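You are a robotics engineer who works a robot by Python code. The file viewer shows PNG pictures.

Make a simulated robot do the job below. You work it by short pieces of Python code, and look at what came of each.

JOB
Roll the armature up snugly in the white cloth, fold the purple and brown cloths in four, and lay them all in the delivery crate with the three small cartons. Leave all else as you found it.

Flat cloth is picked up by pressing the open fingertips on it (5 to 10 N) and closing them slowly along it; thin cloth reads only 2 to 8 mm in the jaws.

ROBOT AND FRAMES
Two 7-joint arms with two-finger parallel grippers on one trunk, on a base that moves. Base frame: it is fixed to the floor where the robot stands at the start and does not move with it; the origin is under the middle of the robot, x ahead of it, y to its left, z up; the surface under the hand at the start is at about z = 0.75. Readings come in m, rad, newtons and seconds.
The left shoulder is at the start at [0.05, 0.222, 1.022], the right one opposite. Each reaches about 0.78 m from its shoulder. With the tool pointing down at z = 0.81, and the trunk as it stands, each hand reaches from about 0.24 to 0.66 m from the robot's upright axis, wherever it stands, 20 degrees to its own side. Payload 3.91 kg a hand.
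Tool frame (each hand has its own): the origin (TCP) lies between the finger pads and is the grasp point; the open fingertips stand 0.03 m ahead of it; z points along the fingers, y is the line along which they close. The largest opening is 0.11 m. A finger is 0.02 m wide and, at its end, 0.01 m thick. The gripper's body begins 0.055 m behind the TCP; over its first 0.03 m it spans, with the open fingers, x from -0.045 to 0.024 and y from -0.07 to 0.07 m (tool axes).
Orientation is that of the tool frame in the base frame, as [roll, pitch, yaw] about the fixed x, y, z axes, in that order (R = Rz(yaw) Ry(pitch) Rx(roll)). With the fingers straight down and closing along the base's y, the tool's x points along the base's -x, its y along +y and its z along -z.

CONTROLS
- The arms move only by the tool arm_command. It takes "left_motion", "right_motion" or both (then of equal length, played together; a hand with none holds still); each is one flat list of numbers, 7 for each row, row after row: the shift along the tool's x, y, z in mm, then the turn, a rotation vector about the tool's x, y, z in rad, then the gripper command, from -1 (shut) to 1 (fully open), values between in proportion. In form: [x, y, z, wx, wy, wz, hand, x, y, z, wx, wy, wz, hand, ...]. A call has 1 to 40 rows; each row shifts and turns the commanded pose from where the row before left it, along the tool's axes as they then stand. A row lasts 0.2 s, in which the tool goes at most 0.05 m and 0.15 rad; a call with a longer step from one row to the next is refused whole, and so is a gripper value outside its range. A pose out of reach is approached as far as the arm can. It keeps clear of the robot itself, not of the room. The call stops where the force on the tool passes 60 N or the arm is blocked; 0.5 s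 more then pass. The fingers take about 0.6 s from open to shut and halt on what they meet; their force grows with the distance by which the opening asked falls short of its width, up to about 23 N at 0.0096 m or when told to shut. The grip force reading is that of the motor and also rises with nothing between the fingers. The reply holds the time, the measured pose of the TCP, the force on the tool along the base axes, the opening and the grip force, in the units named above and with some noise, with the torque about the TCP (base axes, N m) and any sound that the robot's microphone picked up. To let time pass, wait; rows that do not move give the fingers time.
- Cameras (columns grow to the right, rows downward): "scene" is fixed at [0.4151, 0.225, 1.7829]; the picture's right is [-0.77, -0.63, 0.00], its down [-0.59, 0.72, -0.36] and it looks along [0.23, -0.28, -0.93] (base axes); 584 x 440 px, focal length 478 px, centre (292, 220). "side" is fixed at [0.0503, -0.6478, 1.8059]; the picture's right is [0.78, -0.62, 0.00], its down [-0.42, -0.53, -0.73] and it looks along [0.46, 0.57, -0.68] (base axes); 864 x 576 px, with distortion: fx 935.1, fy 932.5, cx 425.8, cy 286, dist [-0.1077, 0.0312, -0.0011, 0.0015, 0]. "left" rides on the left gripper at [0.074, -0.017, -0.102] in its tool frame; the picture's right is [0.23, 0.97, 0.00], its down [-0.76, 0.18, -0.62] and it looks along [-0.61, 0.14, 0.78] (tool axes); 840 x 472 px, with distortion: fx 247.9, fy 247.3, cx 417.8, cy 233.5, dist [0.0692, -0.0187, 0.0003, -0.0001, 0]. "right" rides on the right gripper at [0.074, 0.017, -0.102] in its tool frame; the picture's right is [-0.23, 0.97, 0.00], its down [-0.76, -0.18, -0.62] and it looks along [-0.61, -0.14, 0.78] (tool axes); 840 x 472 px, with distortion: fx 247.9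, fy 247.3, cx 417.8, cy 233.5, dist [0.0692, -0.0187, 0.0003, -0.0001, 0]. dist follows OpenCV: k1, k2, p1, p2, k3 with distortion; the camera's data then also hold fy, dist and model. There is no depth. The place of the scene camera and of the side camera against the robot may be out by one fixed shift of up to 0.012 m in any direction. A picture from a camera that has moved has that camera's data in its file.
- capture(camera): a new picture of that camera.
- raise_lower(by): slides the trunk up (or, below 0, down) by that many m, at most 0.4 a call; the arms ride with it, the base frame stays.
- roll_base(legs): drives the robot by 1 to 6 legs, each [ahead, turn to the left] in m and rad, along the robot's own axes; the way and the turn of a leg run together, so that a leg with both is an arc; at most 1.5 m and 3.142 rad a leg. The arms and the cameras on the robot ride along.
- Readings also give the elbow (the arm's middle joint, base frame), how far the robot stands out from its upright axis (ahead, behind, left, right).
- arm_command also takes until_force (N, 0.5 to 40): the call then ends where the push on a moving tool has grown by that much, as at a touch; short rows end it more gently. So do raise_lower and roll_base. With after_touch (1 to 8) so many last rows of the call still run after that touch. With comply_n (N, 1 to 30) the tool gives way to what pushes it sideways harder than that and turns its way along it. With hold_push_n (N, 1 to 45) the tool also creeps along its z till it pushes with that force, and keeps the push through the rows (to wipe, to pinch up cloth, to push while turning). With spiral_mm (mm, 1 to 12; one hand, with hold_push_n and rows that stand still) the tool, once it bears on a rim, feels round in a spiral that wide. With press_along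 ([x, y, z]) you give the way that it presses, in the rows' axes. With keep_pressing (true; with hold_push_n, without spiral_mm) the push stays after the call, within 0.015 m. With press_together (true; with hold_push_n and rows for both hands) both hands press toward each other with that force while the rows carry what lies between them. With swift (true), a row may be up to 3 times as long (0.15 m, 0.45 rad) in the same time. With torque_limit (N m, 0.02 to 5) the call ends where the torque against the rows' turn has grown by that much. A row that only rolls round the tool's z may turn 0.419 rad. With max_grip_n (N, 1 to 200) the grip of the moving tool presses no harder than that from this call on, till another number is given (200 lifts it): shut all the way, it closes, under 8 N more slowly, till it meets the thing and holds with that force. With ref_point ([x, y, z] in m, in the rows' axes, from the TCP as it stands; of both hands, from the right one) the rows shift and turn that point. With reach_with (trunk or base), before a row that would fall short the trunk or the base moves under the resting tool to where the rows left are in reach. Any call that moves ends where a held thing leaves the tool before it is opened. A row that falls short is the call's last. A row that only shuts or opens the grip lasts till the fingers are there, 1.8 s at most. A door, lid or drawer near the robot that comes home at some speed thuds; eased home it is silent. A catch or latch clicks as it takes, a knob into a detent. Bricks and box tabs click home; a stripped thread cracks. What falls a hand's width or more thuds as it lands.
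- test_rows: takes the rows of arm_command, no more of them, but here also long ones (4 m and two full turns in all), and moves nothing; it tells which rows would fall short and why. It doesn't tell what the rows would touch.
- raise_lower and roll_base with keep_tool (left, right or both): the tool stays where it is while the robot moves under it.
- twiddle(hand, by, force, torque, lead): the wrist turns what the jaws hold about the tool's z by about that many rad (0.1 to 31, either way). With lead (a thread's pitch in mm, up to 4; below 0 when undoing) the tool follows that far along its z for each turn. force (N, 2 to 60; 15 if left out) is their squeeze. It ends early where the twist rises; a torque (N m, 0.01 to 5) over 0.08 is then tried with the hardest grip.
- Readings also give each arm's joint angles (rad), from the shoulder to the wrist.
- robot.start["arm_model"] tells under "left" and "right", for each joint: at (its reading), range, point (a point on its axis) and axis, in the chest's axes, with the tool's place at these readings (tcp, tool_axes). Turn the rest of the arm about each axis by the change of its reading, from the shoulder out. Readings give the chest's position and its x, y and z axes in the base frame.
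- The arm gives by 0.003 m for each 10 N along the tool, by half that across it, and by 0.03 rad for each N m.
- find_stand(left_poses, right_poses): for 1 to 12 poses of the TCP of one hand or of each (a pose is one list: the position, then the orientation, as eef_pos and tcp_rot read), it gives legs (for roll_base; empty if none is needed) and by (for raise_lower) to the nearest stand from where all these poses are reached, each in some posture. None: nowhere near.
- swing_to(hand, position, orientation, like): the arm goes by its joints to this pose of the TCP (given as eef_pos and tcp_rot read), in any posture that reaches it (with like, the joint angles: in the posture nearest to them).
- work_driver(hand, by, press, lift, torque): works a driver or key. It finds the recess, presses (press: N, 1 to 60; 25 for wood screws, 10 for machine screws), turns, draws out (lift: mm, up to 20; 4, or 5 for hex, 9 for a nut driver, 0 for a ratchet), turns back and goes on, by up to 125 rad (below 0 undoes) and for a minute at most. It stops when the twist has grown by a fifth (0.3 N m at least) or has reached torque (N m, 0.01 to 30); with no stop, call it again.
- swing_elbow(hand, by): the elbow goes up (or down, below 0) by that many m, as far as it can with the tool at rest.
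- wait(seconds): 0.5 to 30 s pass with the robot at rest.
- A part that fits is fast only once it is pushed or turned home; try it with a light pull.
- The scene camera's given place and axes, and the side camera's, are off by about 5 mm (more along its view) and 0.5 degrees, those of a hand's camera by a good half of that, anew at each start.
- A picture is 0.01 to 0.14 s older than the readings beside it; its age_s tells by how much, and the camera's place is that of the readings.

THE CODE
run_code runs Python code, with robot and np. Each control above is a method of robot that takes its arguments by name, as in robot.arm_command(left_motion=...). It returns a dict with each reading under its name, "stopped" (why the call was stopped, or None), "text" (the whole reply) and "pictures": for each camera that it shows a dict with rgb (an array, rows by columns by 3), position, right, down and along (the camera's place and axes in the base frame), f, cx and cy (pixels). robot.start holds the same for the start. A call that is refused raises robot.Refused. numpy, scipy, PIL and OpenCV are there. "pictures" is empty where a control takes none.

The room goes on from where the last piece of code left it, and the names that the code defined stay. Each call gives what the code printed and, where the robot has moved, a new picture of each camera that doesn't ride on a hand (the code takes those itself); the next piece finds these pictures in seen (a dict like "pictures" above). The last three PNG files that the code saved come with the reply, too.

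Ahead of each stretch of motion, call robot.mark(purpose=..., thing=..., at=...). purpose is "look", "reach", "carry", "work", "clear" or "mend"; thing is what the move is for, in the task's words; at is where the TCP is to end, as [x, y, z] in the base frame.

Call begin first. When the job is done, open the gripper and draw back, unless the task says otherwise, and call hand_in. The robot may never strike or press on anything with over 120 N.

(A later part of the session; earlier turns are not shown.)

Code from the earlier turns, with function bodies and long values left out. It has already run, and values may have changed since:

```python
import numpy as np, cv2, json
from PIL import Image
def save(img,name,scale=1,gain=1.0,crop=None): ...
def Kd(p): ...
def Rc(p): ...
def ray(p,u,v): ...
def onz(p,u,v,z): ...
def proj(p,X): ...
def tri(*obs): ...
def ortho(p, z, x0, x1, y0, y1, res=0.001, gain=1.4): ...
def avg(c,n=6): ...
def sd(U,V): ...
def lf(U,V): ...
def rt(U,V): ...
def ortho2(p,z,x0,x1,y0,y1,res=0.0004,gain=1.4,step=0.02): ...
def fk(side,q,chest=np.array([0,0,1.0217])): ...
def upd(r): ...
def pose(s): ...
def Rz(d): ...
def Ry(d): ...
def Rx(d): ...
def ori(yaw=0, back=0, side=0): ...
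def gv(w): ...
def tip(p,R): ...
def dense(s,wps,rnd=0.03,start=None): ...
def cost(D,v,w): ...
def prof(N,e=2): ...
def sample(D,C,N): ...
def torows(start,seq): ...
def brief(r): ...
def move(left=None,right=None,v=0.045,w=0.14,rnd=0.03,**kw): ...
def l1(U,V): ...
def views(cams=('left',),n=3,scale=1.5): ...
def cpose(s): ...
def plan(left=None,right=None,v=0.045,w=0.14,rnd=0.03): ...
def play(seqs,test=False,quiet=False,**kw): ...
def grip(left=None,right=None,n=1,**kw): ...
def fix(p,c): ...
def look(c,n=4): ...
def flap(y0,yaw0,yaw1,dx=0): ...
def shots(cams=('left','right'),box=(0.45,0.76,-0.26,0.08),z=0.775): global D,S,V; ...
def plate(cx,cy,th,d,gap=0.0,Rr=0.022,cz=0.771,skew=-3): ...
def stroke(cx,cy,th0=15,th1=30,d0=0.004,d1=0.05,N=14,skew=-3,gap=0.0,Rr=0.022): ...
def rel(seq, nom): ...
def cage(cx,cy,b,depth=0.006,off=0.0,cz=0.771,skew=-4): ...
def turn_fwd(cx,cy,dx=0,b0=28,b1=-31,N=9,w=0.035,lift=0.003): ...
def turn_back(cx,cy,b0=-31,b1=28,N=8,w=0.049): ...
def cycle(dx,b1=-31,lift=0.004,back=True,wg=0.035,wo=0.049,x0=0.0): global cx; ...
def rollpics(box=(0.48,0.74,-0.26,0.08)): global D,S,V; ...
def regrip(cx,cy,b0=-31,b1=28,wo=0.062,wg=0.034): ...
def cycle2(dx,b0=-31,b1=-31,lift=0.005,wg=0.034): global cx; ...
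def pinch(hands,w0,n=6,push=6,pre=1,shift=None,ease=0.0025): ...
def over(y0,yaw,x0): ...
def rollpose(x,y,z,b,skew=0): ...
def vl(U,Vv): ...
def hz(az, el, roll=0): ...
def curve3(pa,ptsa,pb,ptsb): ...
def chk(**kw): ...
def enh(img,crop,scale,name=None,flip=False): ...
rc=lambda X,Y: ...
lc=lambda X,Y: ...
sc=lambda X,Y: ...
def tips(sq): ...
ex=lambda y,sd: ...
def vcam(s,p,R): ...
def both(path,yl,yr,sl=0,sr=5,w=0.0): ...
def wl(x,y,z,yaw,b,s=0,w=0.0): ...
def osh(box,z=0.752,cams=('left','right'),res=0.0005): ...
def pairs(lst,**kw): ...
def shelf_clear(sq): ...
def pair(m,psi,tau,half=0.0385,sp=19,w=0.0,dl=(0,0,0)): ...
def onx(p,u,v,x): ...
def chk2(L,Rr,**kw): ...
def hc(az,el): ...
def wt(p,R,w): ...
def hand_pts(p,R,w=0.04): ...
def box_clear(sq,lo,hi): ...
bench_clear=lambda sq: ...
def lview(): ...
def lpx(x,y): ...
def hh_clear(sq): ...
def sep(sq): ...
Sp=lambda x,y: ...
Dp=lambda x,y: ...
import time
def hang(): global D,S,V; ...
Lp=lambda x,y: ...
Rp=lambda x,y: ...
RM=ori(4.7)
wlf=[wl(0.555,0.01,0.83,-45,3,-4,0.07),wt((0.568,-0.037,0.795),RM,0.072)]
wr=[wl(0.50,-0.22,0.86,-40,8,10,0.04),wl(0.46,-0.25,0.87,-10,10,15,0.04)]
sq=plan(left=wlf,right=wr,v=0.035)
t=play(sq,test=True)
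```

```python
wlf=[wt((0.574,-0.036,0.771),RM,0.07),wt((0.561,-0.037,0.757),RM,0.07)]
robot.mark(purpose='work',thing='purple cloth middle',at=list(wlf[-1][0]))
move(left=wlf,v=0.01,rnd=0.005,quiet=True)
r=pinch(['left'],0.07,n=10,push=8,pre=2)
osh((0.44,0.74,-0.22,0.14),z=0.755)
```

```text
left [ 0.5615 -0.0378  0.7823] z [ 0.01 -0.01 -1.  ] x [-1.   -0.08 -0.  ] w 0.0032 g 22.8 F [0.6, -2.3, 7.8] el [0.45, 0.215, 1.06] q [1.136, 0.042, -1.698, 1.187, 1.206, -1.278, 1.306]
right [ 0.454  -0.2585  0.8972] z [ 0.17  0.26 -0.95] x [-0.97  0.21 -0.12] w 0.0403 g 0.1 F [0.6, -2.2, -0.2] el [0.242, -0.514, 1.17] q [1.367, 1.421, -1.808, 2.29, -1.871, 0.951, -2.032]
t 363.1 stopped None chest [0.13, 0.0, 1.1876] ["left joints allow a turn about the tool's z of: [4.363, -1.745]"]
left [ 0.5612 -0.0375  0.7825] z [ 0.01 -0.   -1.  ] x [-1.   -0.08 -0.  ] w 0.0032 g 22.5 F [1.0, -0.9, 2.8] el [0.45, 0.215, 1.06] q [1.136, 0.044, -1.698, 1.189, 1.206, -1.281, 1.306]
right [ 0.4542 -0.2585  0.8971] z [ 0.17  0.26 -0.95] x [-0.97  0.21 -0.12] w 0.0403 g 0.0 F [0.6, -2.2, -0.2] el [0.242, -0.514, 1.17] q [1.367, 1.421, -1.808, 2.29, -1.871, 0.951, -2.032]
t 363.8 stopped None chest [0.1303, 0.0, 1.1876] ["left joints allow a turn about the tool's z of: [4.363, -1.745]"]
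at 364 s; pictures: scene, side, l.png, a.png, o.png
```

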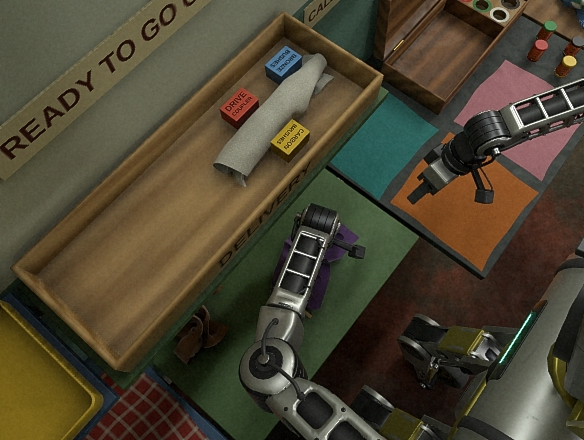

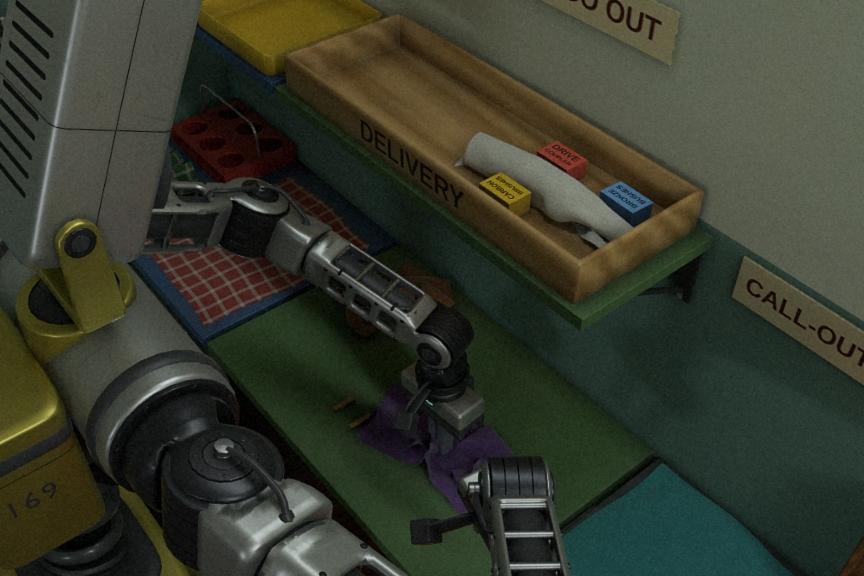

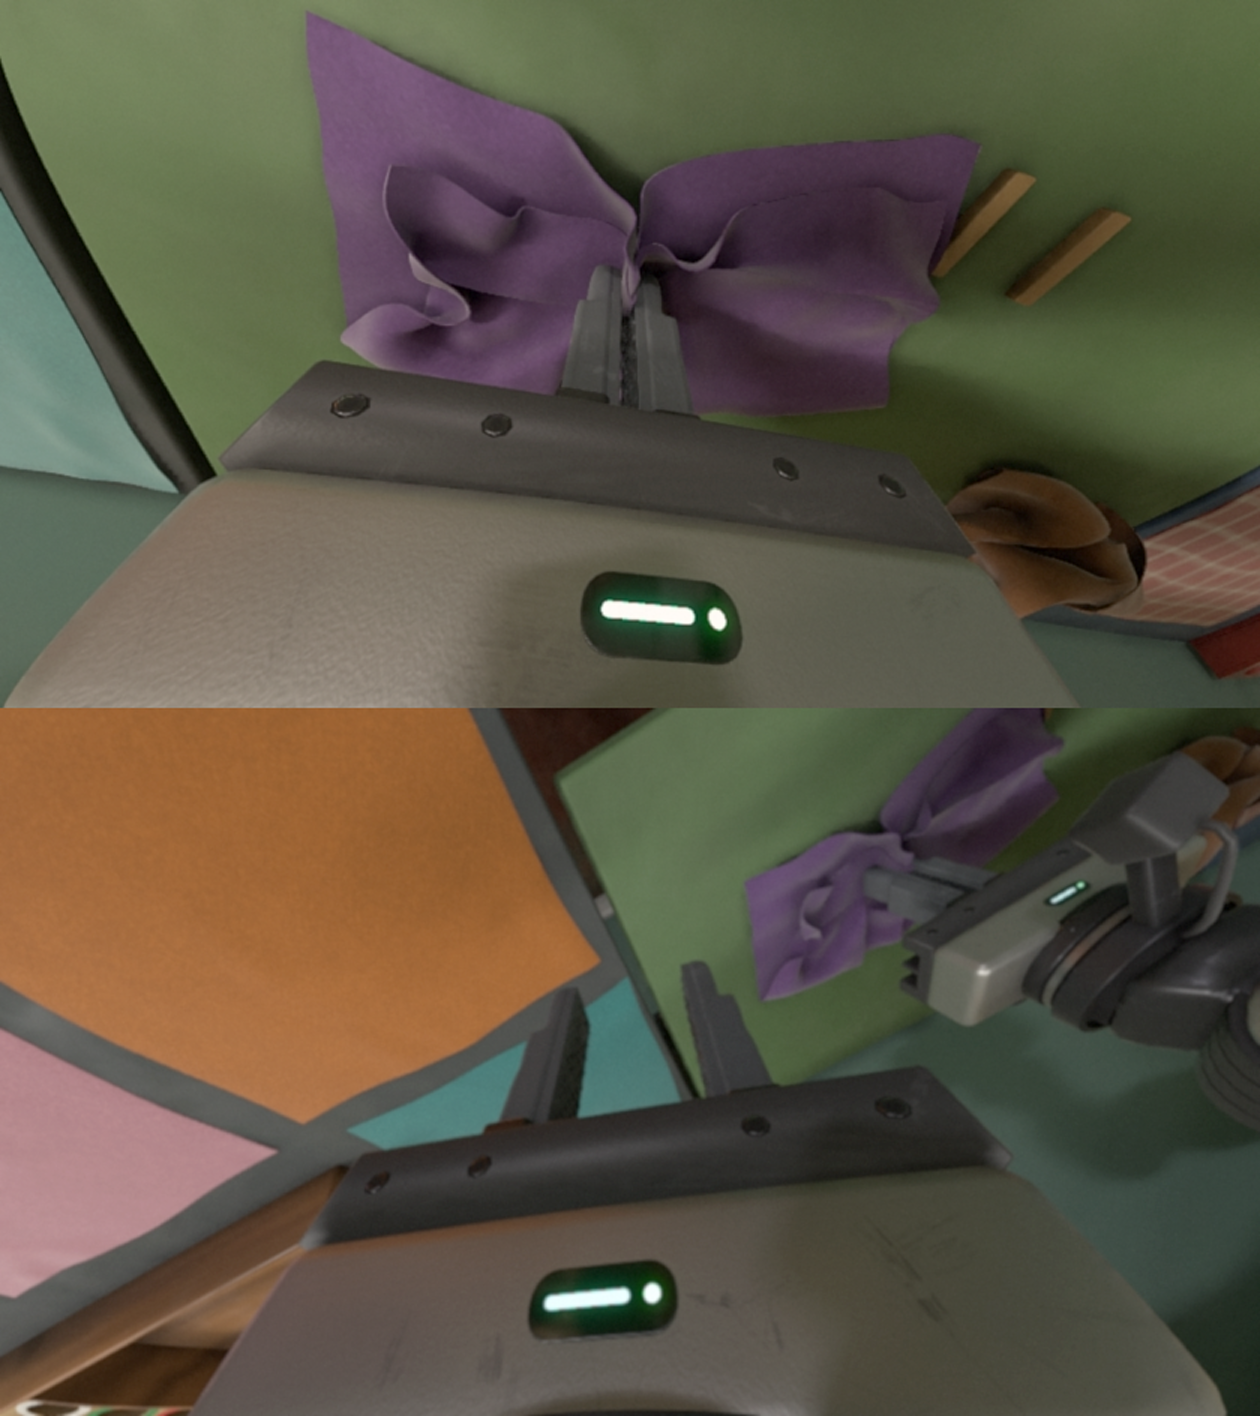

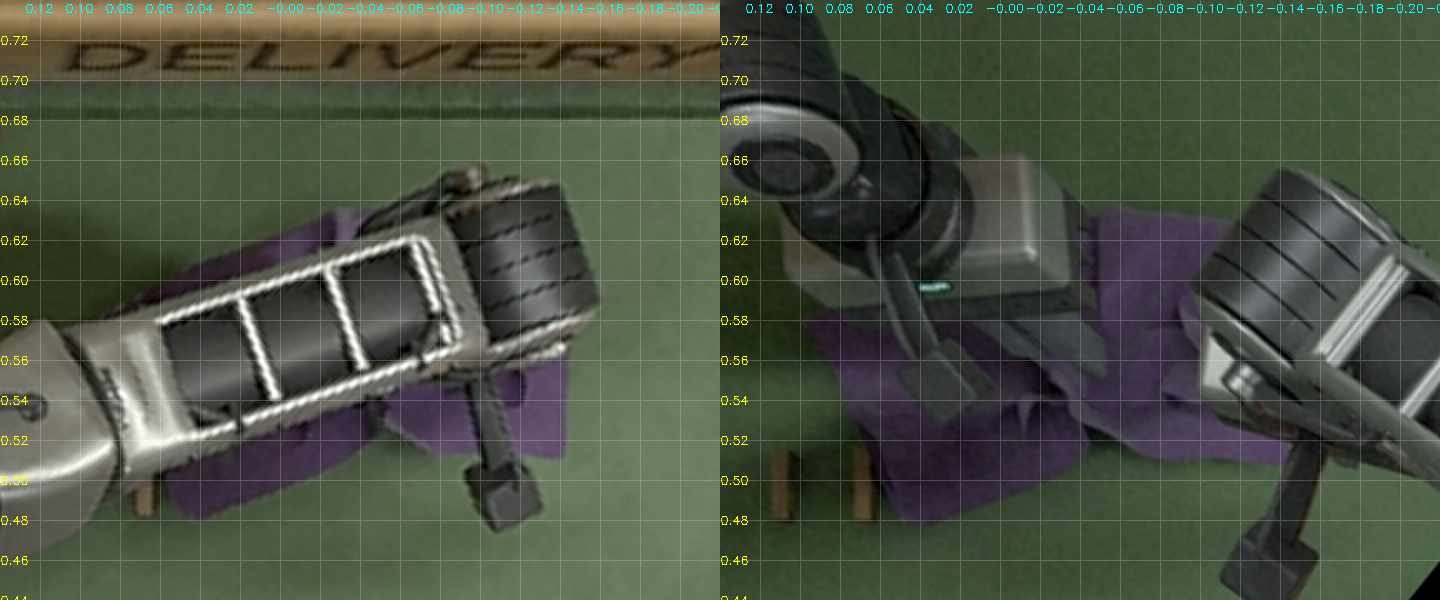

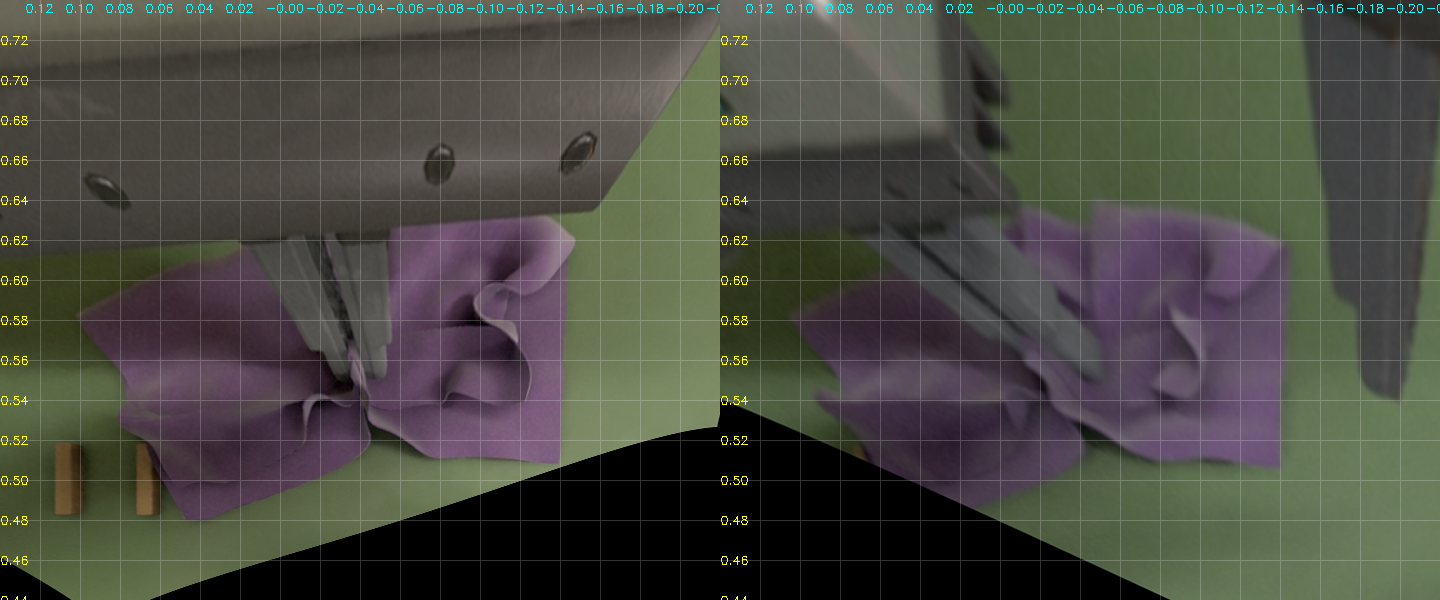

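```python
wlf=[wl(0.555,-0.037,0.81,4.7,3),wl(0.52,-0.03,0.87,3,6),wl(0.47,0.0,0.93,0,5)]
sq=plan(left=wlf,v=0.022)
t=play(sq,test=True);print(shelf_clear(sq),hh_clear(sq))
if 'every row' in t['text'] and hh_clear(sq)>0.015 and min(shelf_clear(sq).values())>0.015:
    robot.mark(purpose='carry',thing='purple cloth',at=list(wlf[-1][0]))
    play(sq);time.sleep(1.5)
    V=views(('left','right'),n=2);S=look('scene',2);D=look('side',4)
    save(np.vstack([V[c]['rgb'][0:300,200:840] for c in('left','right')]),'l.png',2.2,1.5)
    a=enh(S['rgb'],(260,220,410,360),6);b=enh(D['rgb'],(280,310,520,534),3.75)
    Image.fromarray(np.hstack([a,b])).save('a.png')
```

```text
12 rows: every row is in reach
{'left': np.float64(0.027)} 0.106
left [4.674e-01 8.000e-04 9.580e-01] z [ 0.08  0.   -1.  ] x [-1.   -0.   -0.08] w 0.0032 g 23.3 F [-0.1, -0.3, -1.0] el [0.467, 0.289, 1.137] q [1.396, 0.293, -1.543, 1.991, 1.325, -1.628, 1.693]
right [ 0.4542 -0.2585  0.8971] z [ 0.17  0.26 -0.95] x [-0.97  0.21 -0.12] w 0.0403 g 0.1 F [0.3, -2.4, 0.3] el [0.241, -0.514, 1.169] q [1.368, 1.422, -1.806, 2.292, -1.868, 0.955, -2.032]
t 366.6 stopped None chest [0.1303, 0.0001, 1.1867] ["left joints allow a turn about the tool's z of: [4.712, -1.396]"]
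at 368 s; pictures: scene, side, l.png, a.png
```

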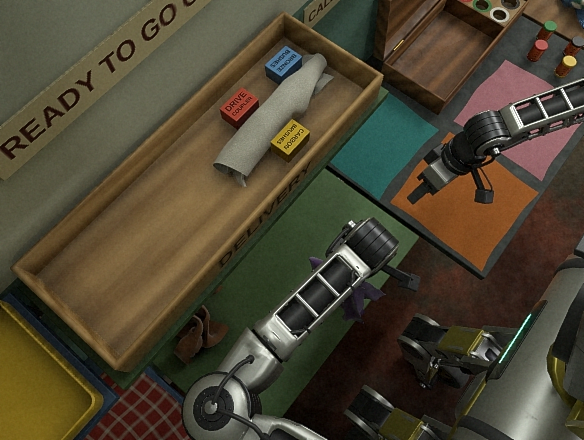

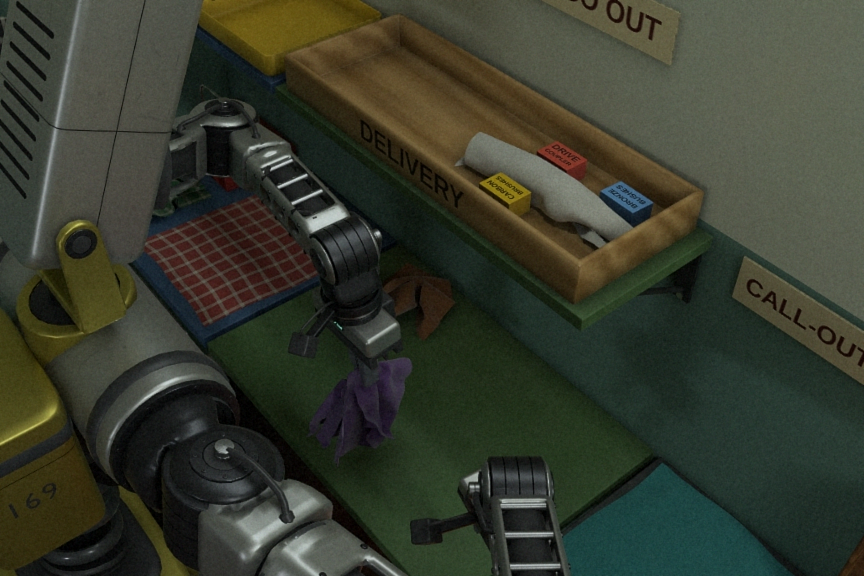

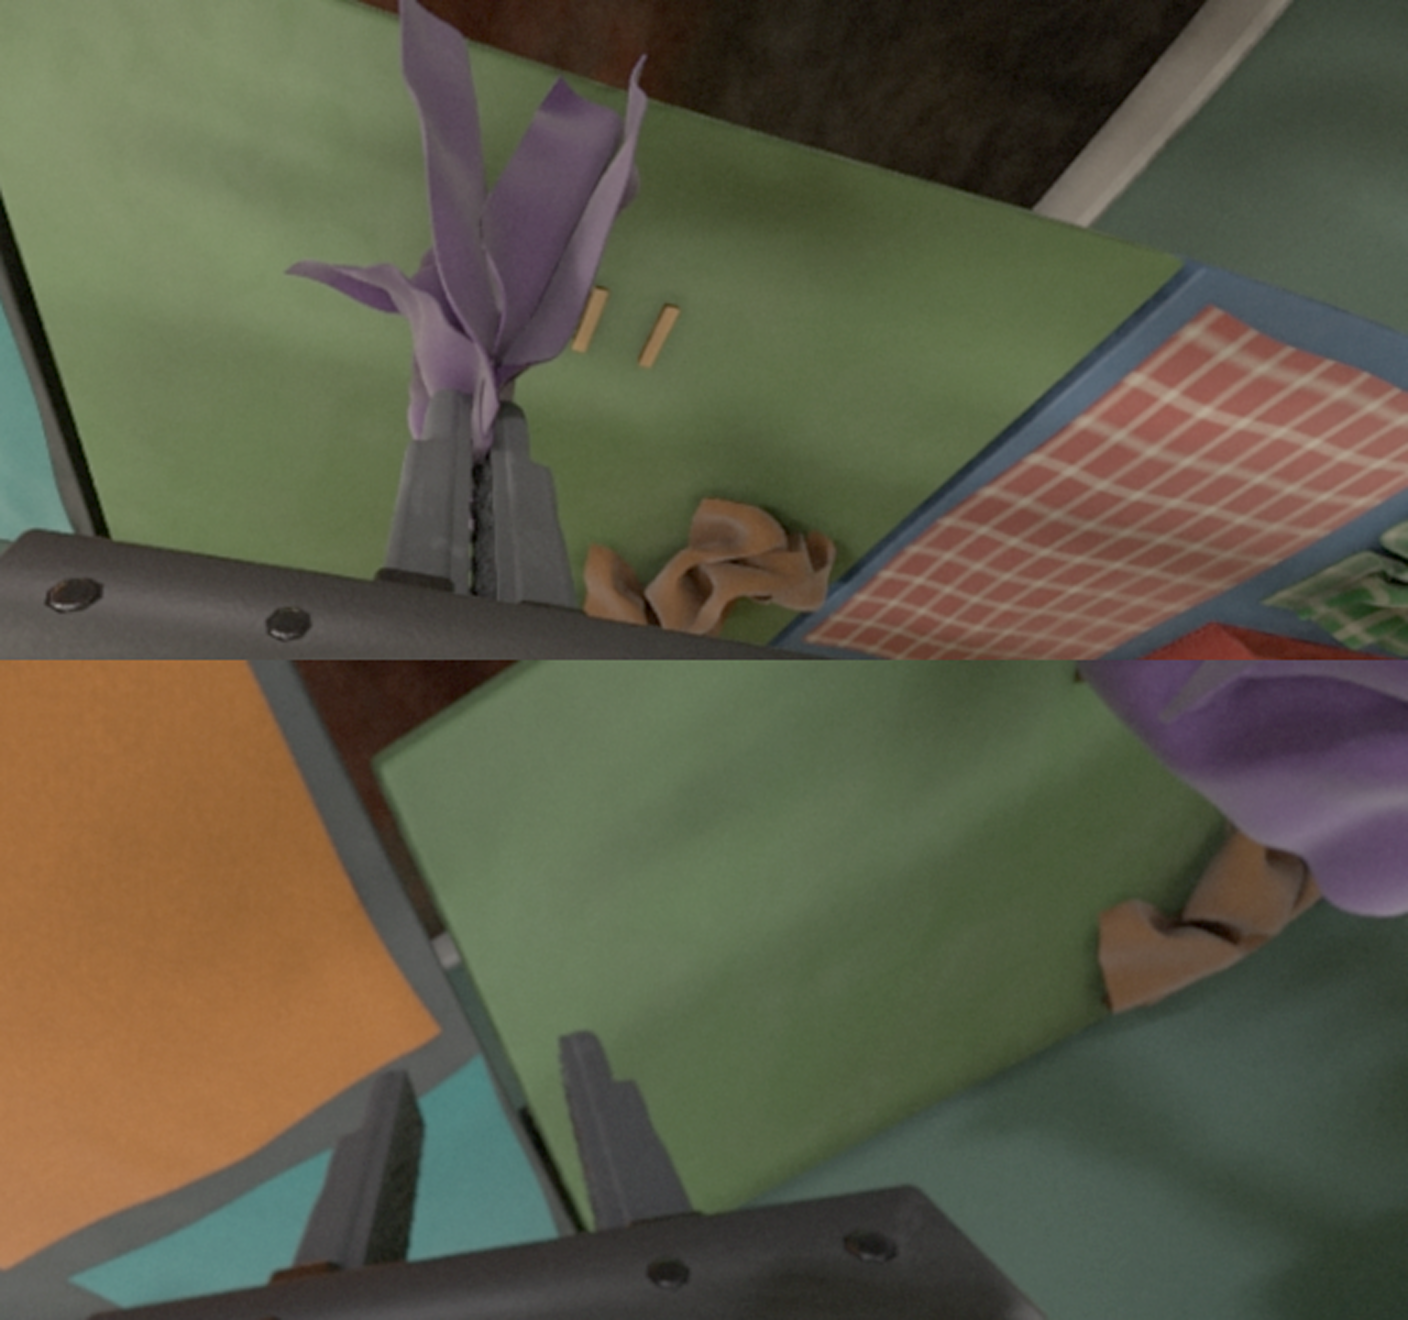

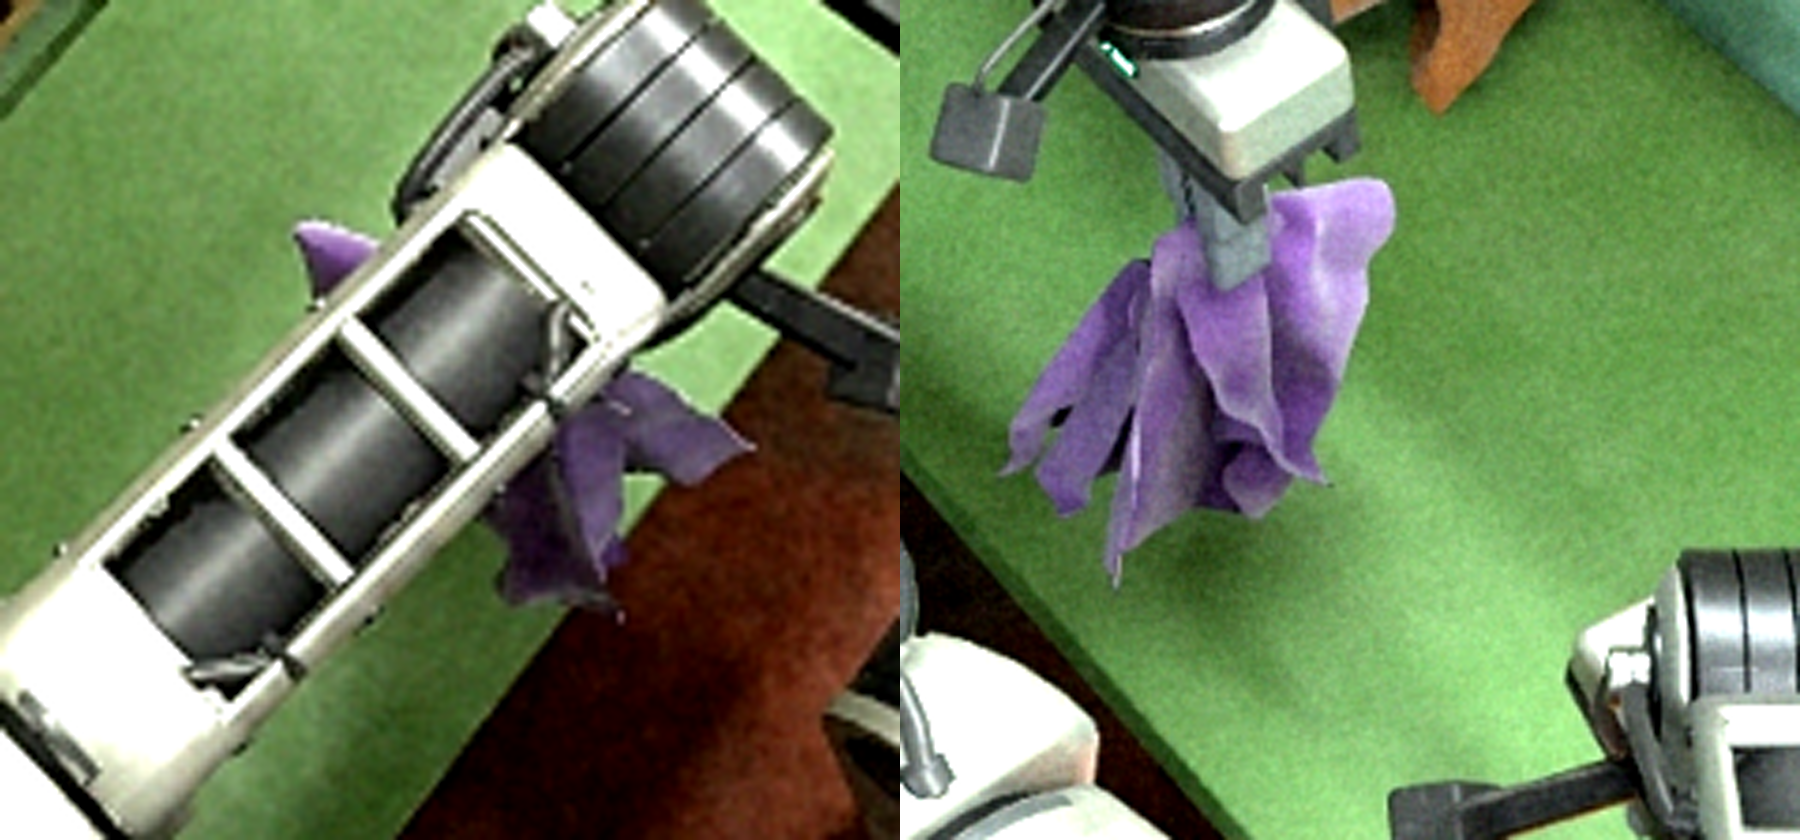

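```python
Lp=lambda x,y:(V['left'],200+x/2.2,y/2.2)
Sp=lambda x,y:(S,260+x/6,220+y/6);Dp=lambda x,y:(D,280+(x-900)/3.75,310+y/3.75)
p,R=pose('left');T=p+0.03*R[:,2];print(T)
for n,o in dict(D=(Lp(287,271),Dp(1328,483),Sp(755,450)),C=(Dp(1115,585),Sp(620,620)),A=(Lp(560,80),Dp(1060,515)),B=(Lp(645,55),Dp(1002,474)),closed=(Dp(1388,190),Sp(297,228))).items():
    X,e=tri(*o);print(n,(X-T).round(3),e)
Image.fromarray(np.hstack([ortho2(S,1.152,0.55,0.82,-0.05,0.42,0.0006),ortho2(D,1.152,0.55,0.82,-0.05,0.42,0.0006)])).save('a.png')
Image.fromarray(np.hstack([ortho2(S,1.194,0.55,0.82,-0.05,0.42,0.0006),ortho2(D,1.194,0.55,0.82,-0.05,0.42,0.0006)])).save('o.png')
```

```text
[4.69946870e-01 8.21370532e-04 9.28108312e-01]
D [-0.039 -0.056 -0.032] [0.021, 0.0314, 0.0482]
C [-0.068  0.007 -0.143] [0.0147, 0.0147]
A [-0.069  0.008 -0.096] [0.0008, 0.0008]
B [-0.079  0.028 -0.085] [0.0001, 0.0001]
closed [ 0.073  0.005 -0.023] [0.0, 0.0]
at 368 s; pictures: a.png, o.png
```

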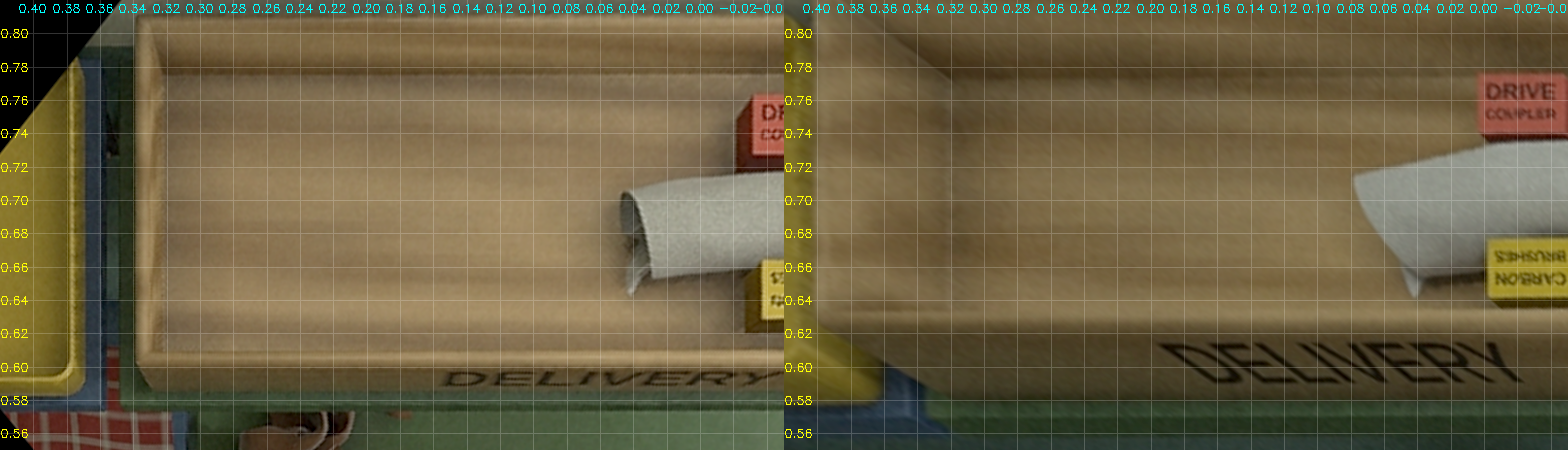

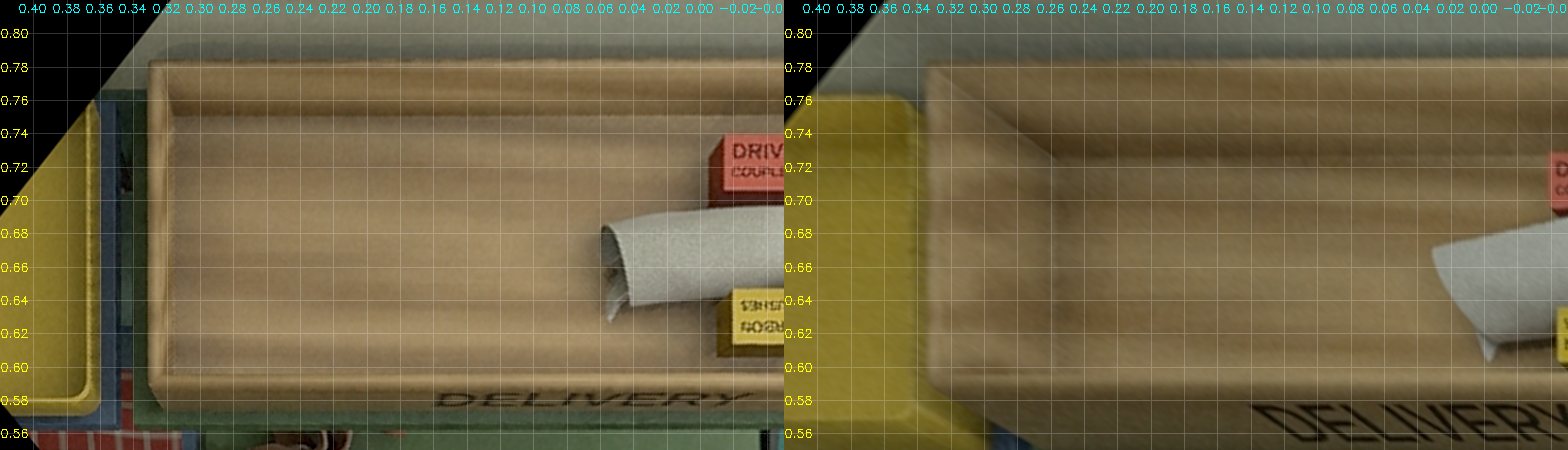

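```python
up=[wl(0.465,0.04,1.10,5,10),wl(0.48,0.09,1.31,15,22),wl(0.56,0.11,1.36,22,28),wl(0.655,0.115,1.345,25,28),wl(0.668,0.118,1.305,25,25,-4)]
lay=[wl(0.672,0.135,1.272,25,23,-8),wl(0.678,0.175,1.24,20,21,-15),wl(0.683,0.22,1.205,10,20,-22),wl(0.686,0.255,1.18,3,20,-25)]
sq=plan(left=up,v=0.04)
t=play(sq,test=True);print(shelf_clear(sq),hh_clear(sq))
print(chk(left=up+lay))
def crate_clear(sq):
    o={}
    for nm,lo,hi in(('front',(0.577,-0.23,1.12),(0.598,0.345,1.194)),('end',(0.577,0.321,1.12),(0.79,0.345,1.194)),('wall',(0.785,-1,0.7),(0.9,1,2)),('back',(0.775,-0.23,1.12),(0.79,0.345,1.194)),('tray',(0.57,0.36,1.10),(0.79,0.8,1.19)),('roll',(0.64,-0.2,1.15),(0.72,0.056,1.21))):
        o[nm]=min(box_clear(sq,lo,hi).values())
    return o
print(crate_clear(plan(left=up+lay)))
```

```text
18 rows: every row is in reach
{'left': np.float64(0.071)} 0.143
20 rows: every row is in reach
{'front': 0.037, 'end': 0.019, 'wall': 0.075, 'back': 0.088, 'tray': 0.026, 'roll': 0.136}
at 368 s; pictures: scene, side
```

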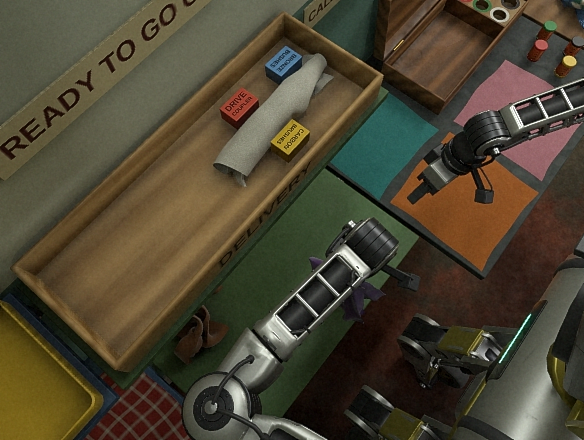

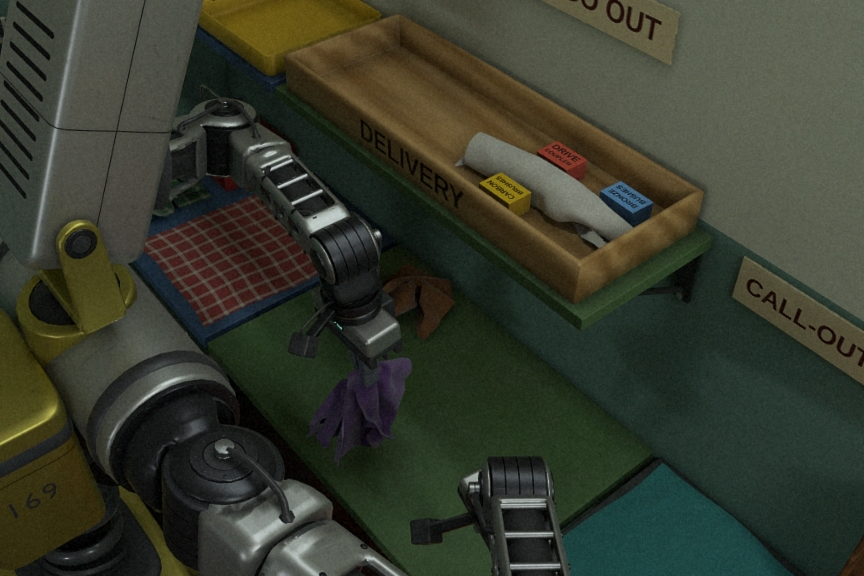

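```python
robot.mark(purpose='carry',thing='purple cloth',at=list(up[-1][0]))
move(left=up,v=0.035);time.sleep(1)
def cr(z=1.157):
    global V,S,D
    V=views(('left',),n=2);S=look('scene',3);D=look('side',3)
    save(V['left']['rgb'][0:320,120:740],'l.png',2.2,1.3)
    a=enh(S['rgb'],(20,140,280,380),3.5);b=enh(D['rgb'],(280,0,560,240),3.5)
    Image.fromarray(np.hstack([a,b])).save('a.png')
    Image.fromarray(np.hstack([ortho2(p,z,0.57,0.80,0.0,0.35,0.0006) for p in(V['left'],S,D)])).save('o.png')
cr()
```

```text
left [0.6555 0.121  1.3288] z [ 0.42 -0.06 -0.91] x [-0.82 -0.45 -0.35] w 0.0032 g 22.9 F [0.2, 0.2, -1.6] el [0.395, 0.316, 1.371] q [2.285, 0.386, -1.649, 1.148, 1.841, -1.662, 1.237]
right [ 0.4542 -0.2585  0.8971] z [ 0.17  0.26 -0.95] x [-0.97  0.21 -0.12] w 0.0403 g 0.0 F [-1.5, -0.8, -2.8] el [0.242, -0.514, 1.169] q [1.368, 1.422, -1.808, 2.292, -1.869, 0.955, -2.032]
t 372.3 stopped None chest [0.1303, -0.0, 1.1868] ["left joints allow a turn about the tool's z of: [4.189, -1.745]"]
at 374 s; pictures: scene, side, l.png, a.png, o.png
```

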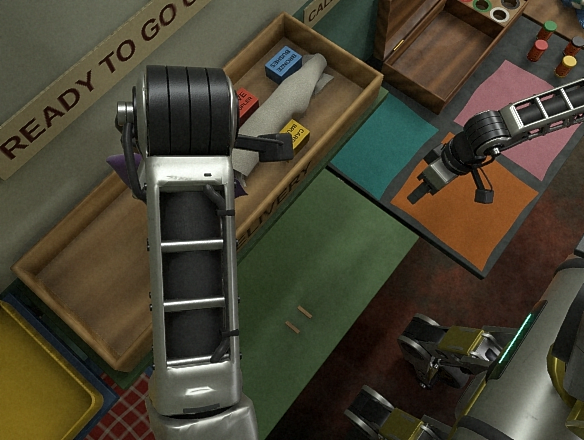

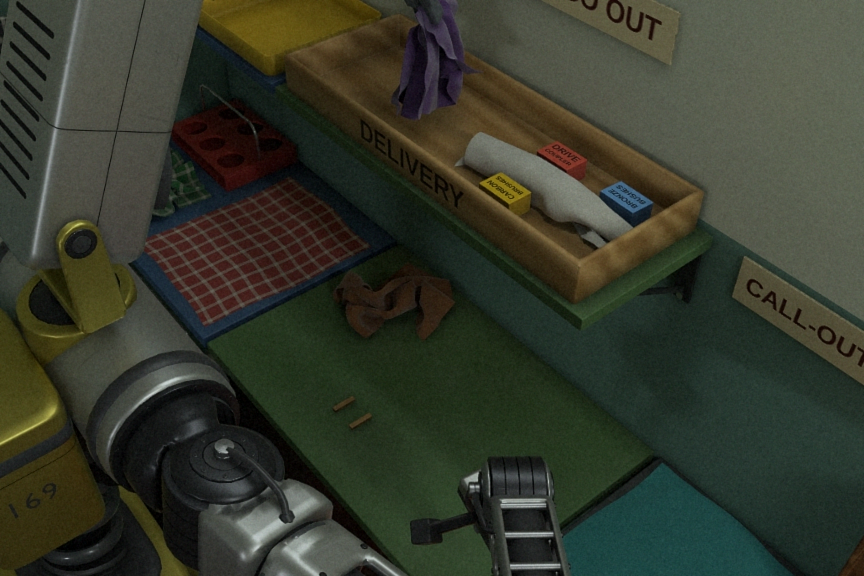

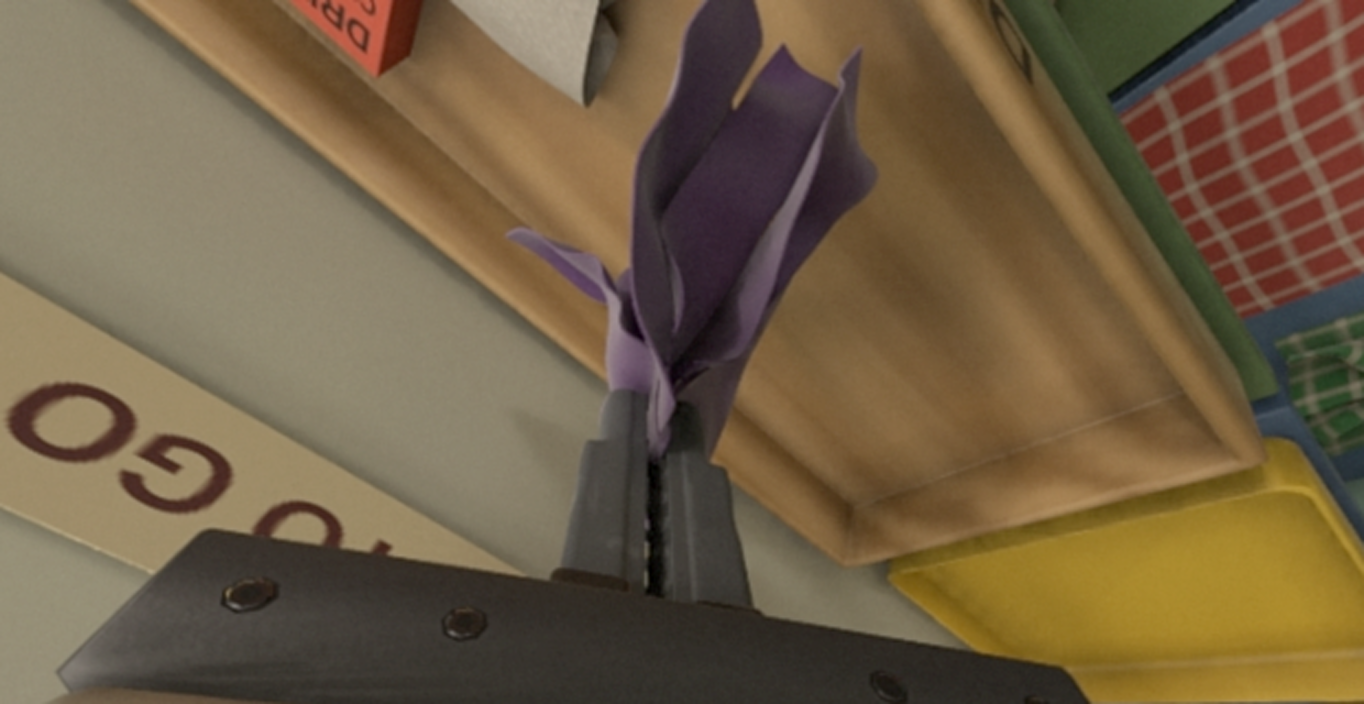

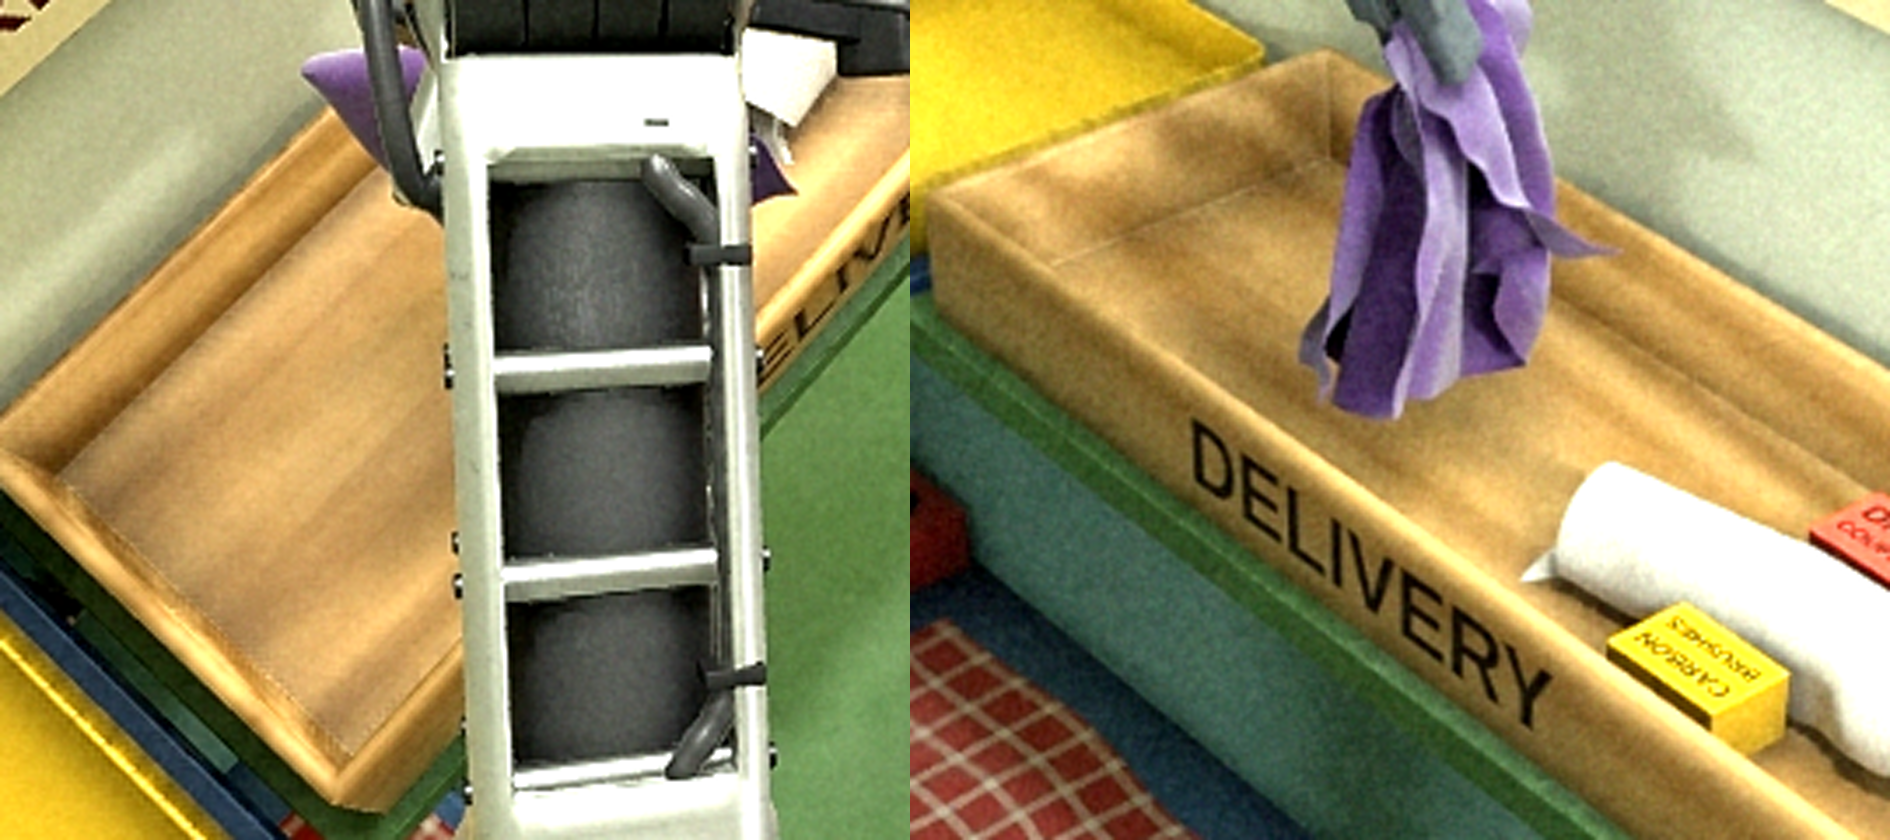

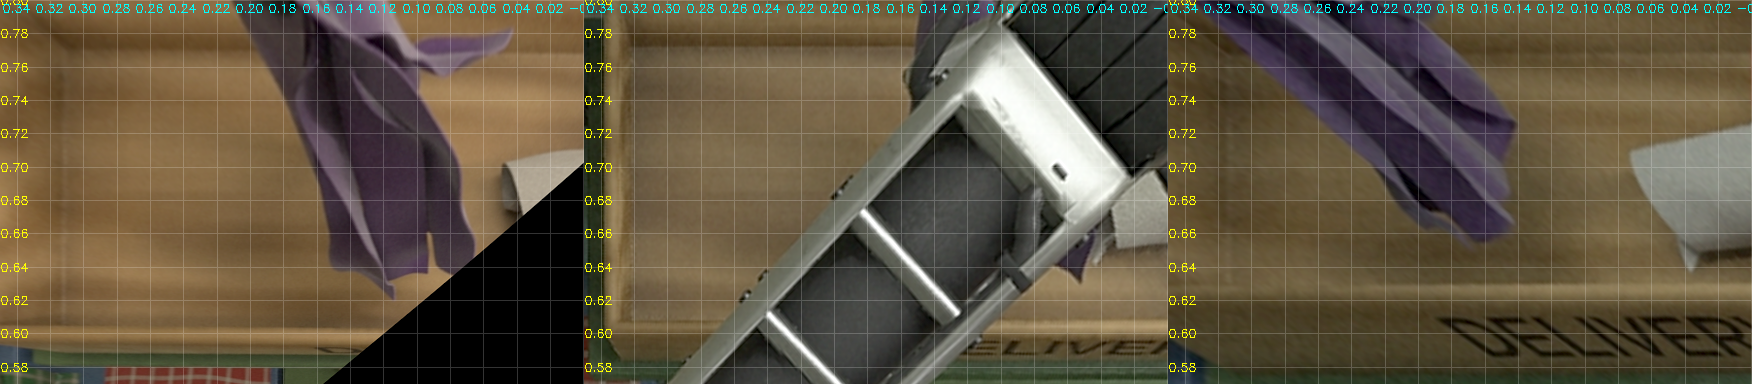

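```python
robot.mark(purpose='carry',thing='purple cloth',at=list(lay[-1][0]))
move(left=lay,v=0.018,w=0.1);cr()
```

```text
left [0.6753 0.2681 1.2026] z [ 0.34 -0.4  -0.85] x [-0.94 -0.2  -0.29] w 0.0032 g 22.8 F [-0.9, 1.0, -1.3] el [0.362, 0.448, 1.26] q [1.943, 0.923, -1.543, 1.363, 1.932, -1.417, 0.628]
right [ 0.4542 -0.2586  0.897 ] z [ 0.17  0.26 -0.95] x [-0.97  0.21 -0.12] w 0.0403 g 0.1 F [-0.8, -0.4, -1.0] el [0.242, -0.514, 1.171] q [1.367, 1.421, -1.81, 2.29, -1.873, 0.949, -2.032]
t 376.5 stopped None chest [0.1304, 0.0001, 1.1881] ["left joints allow a turn about the tool's z of: [3.665, -2.443]"]
at 376 s; pictures: scene, side, l.png, a.png, o.png
```

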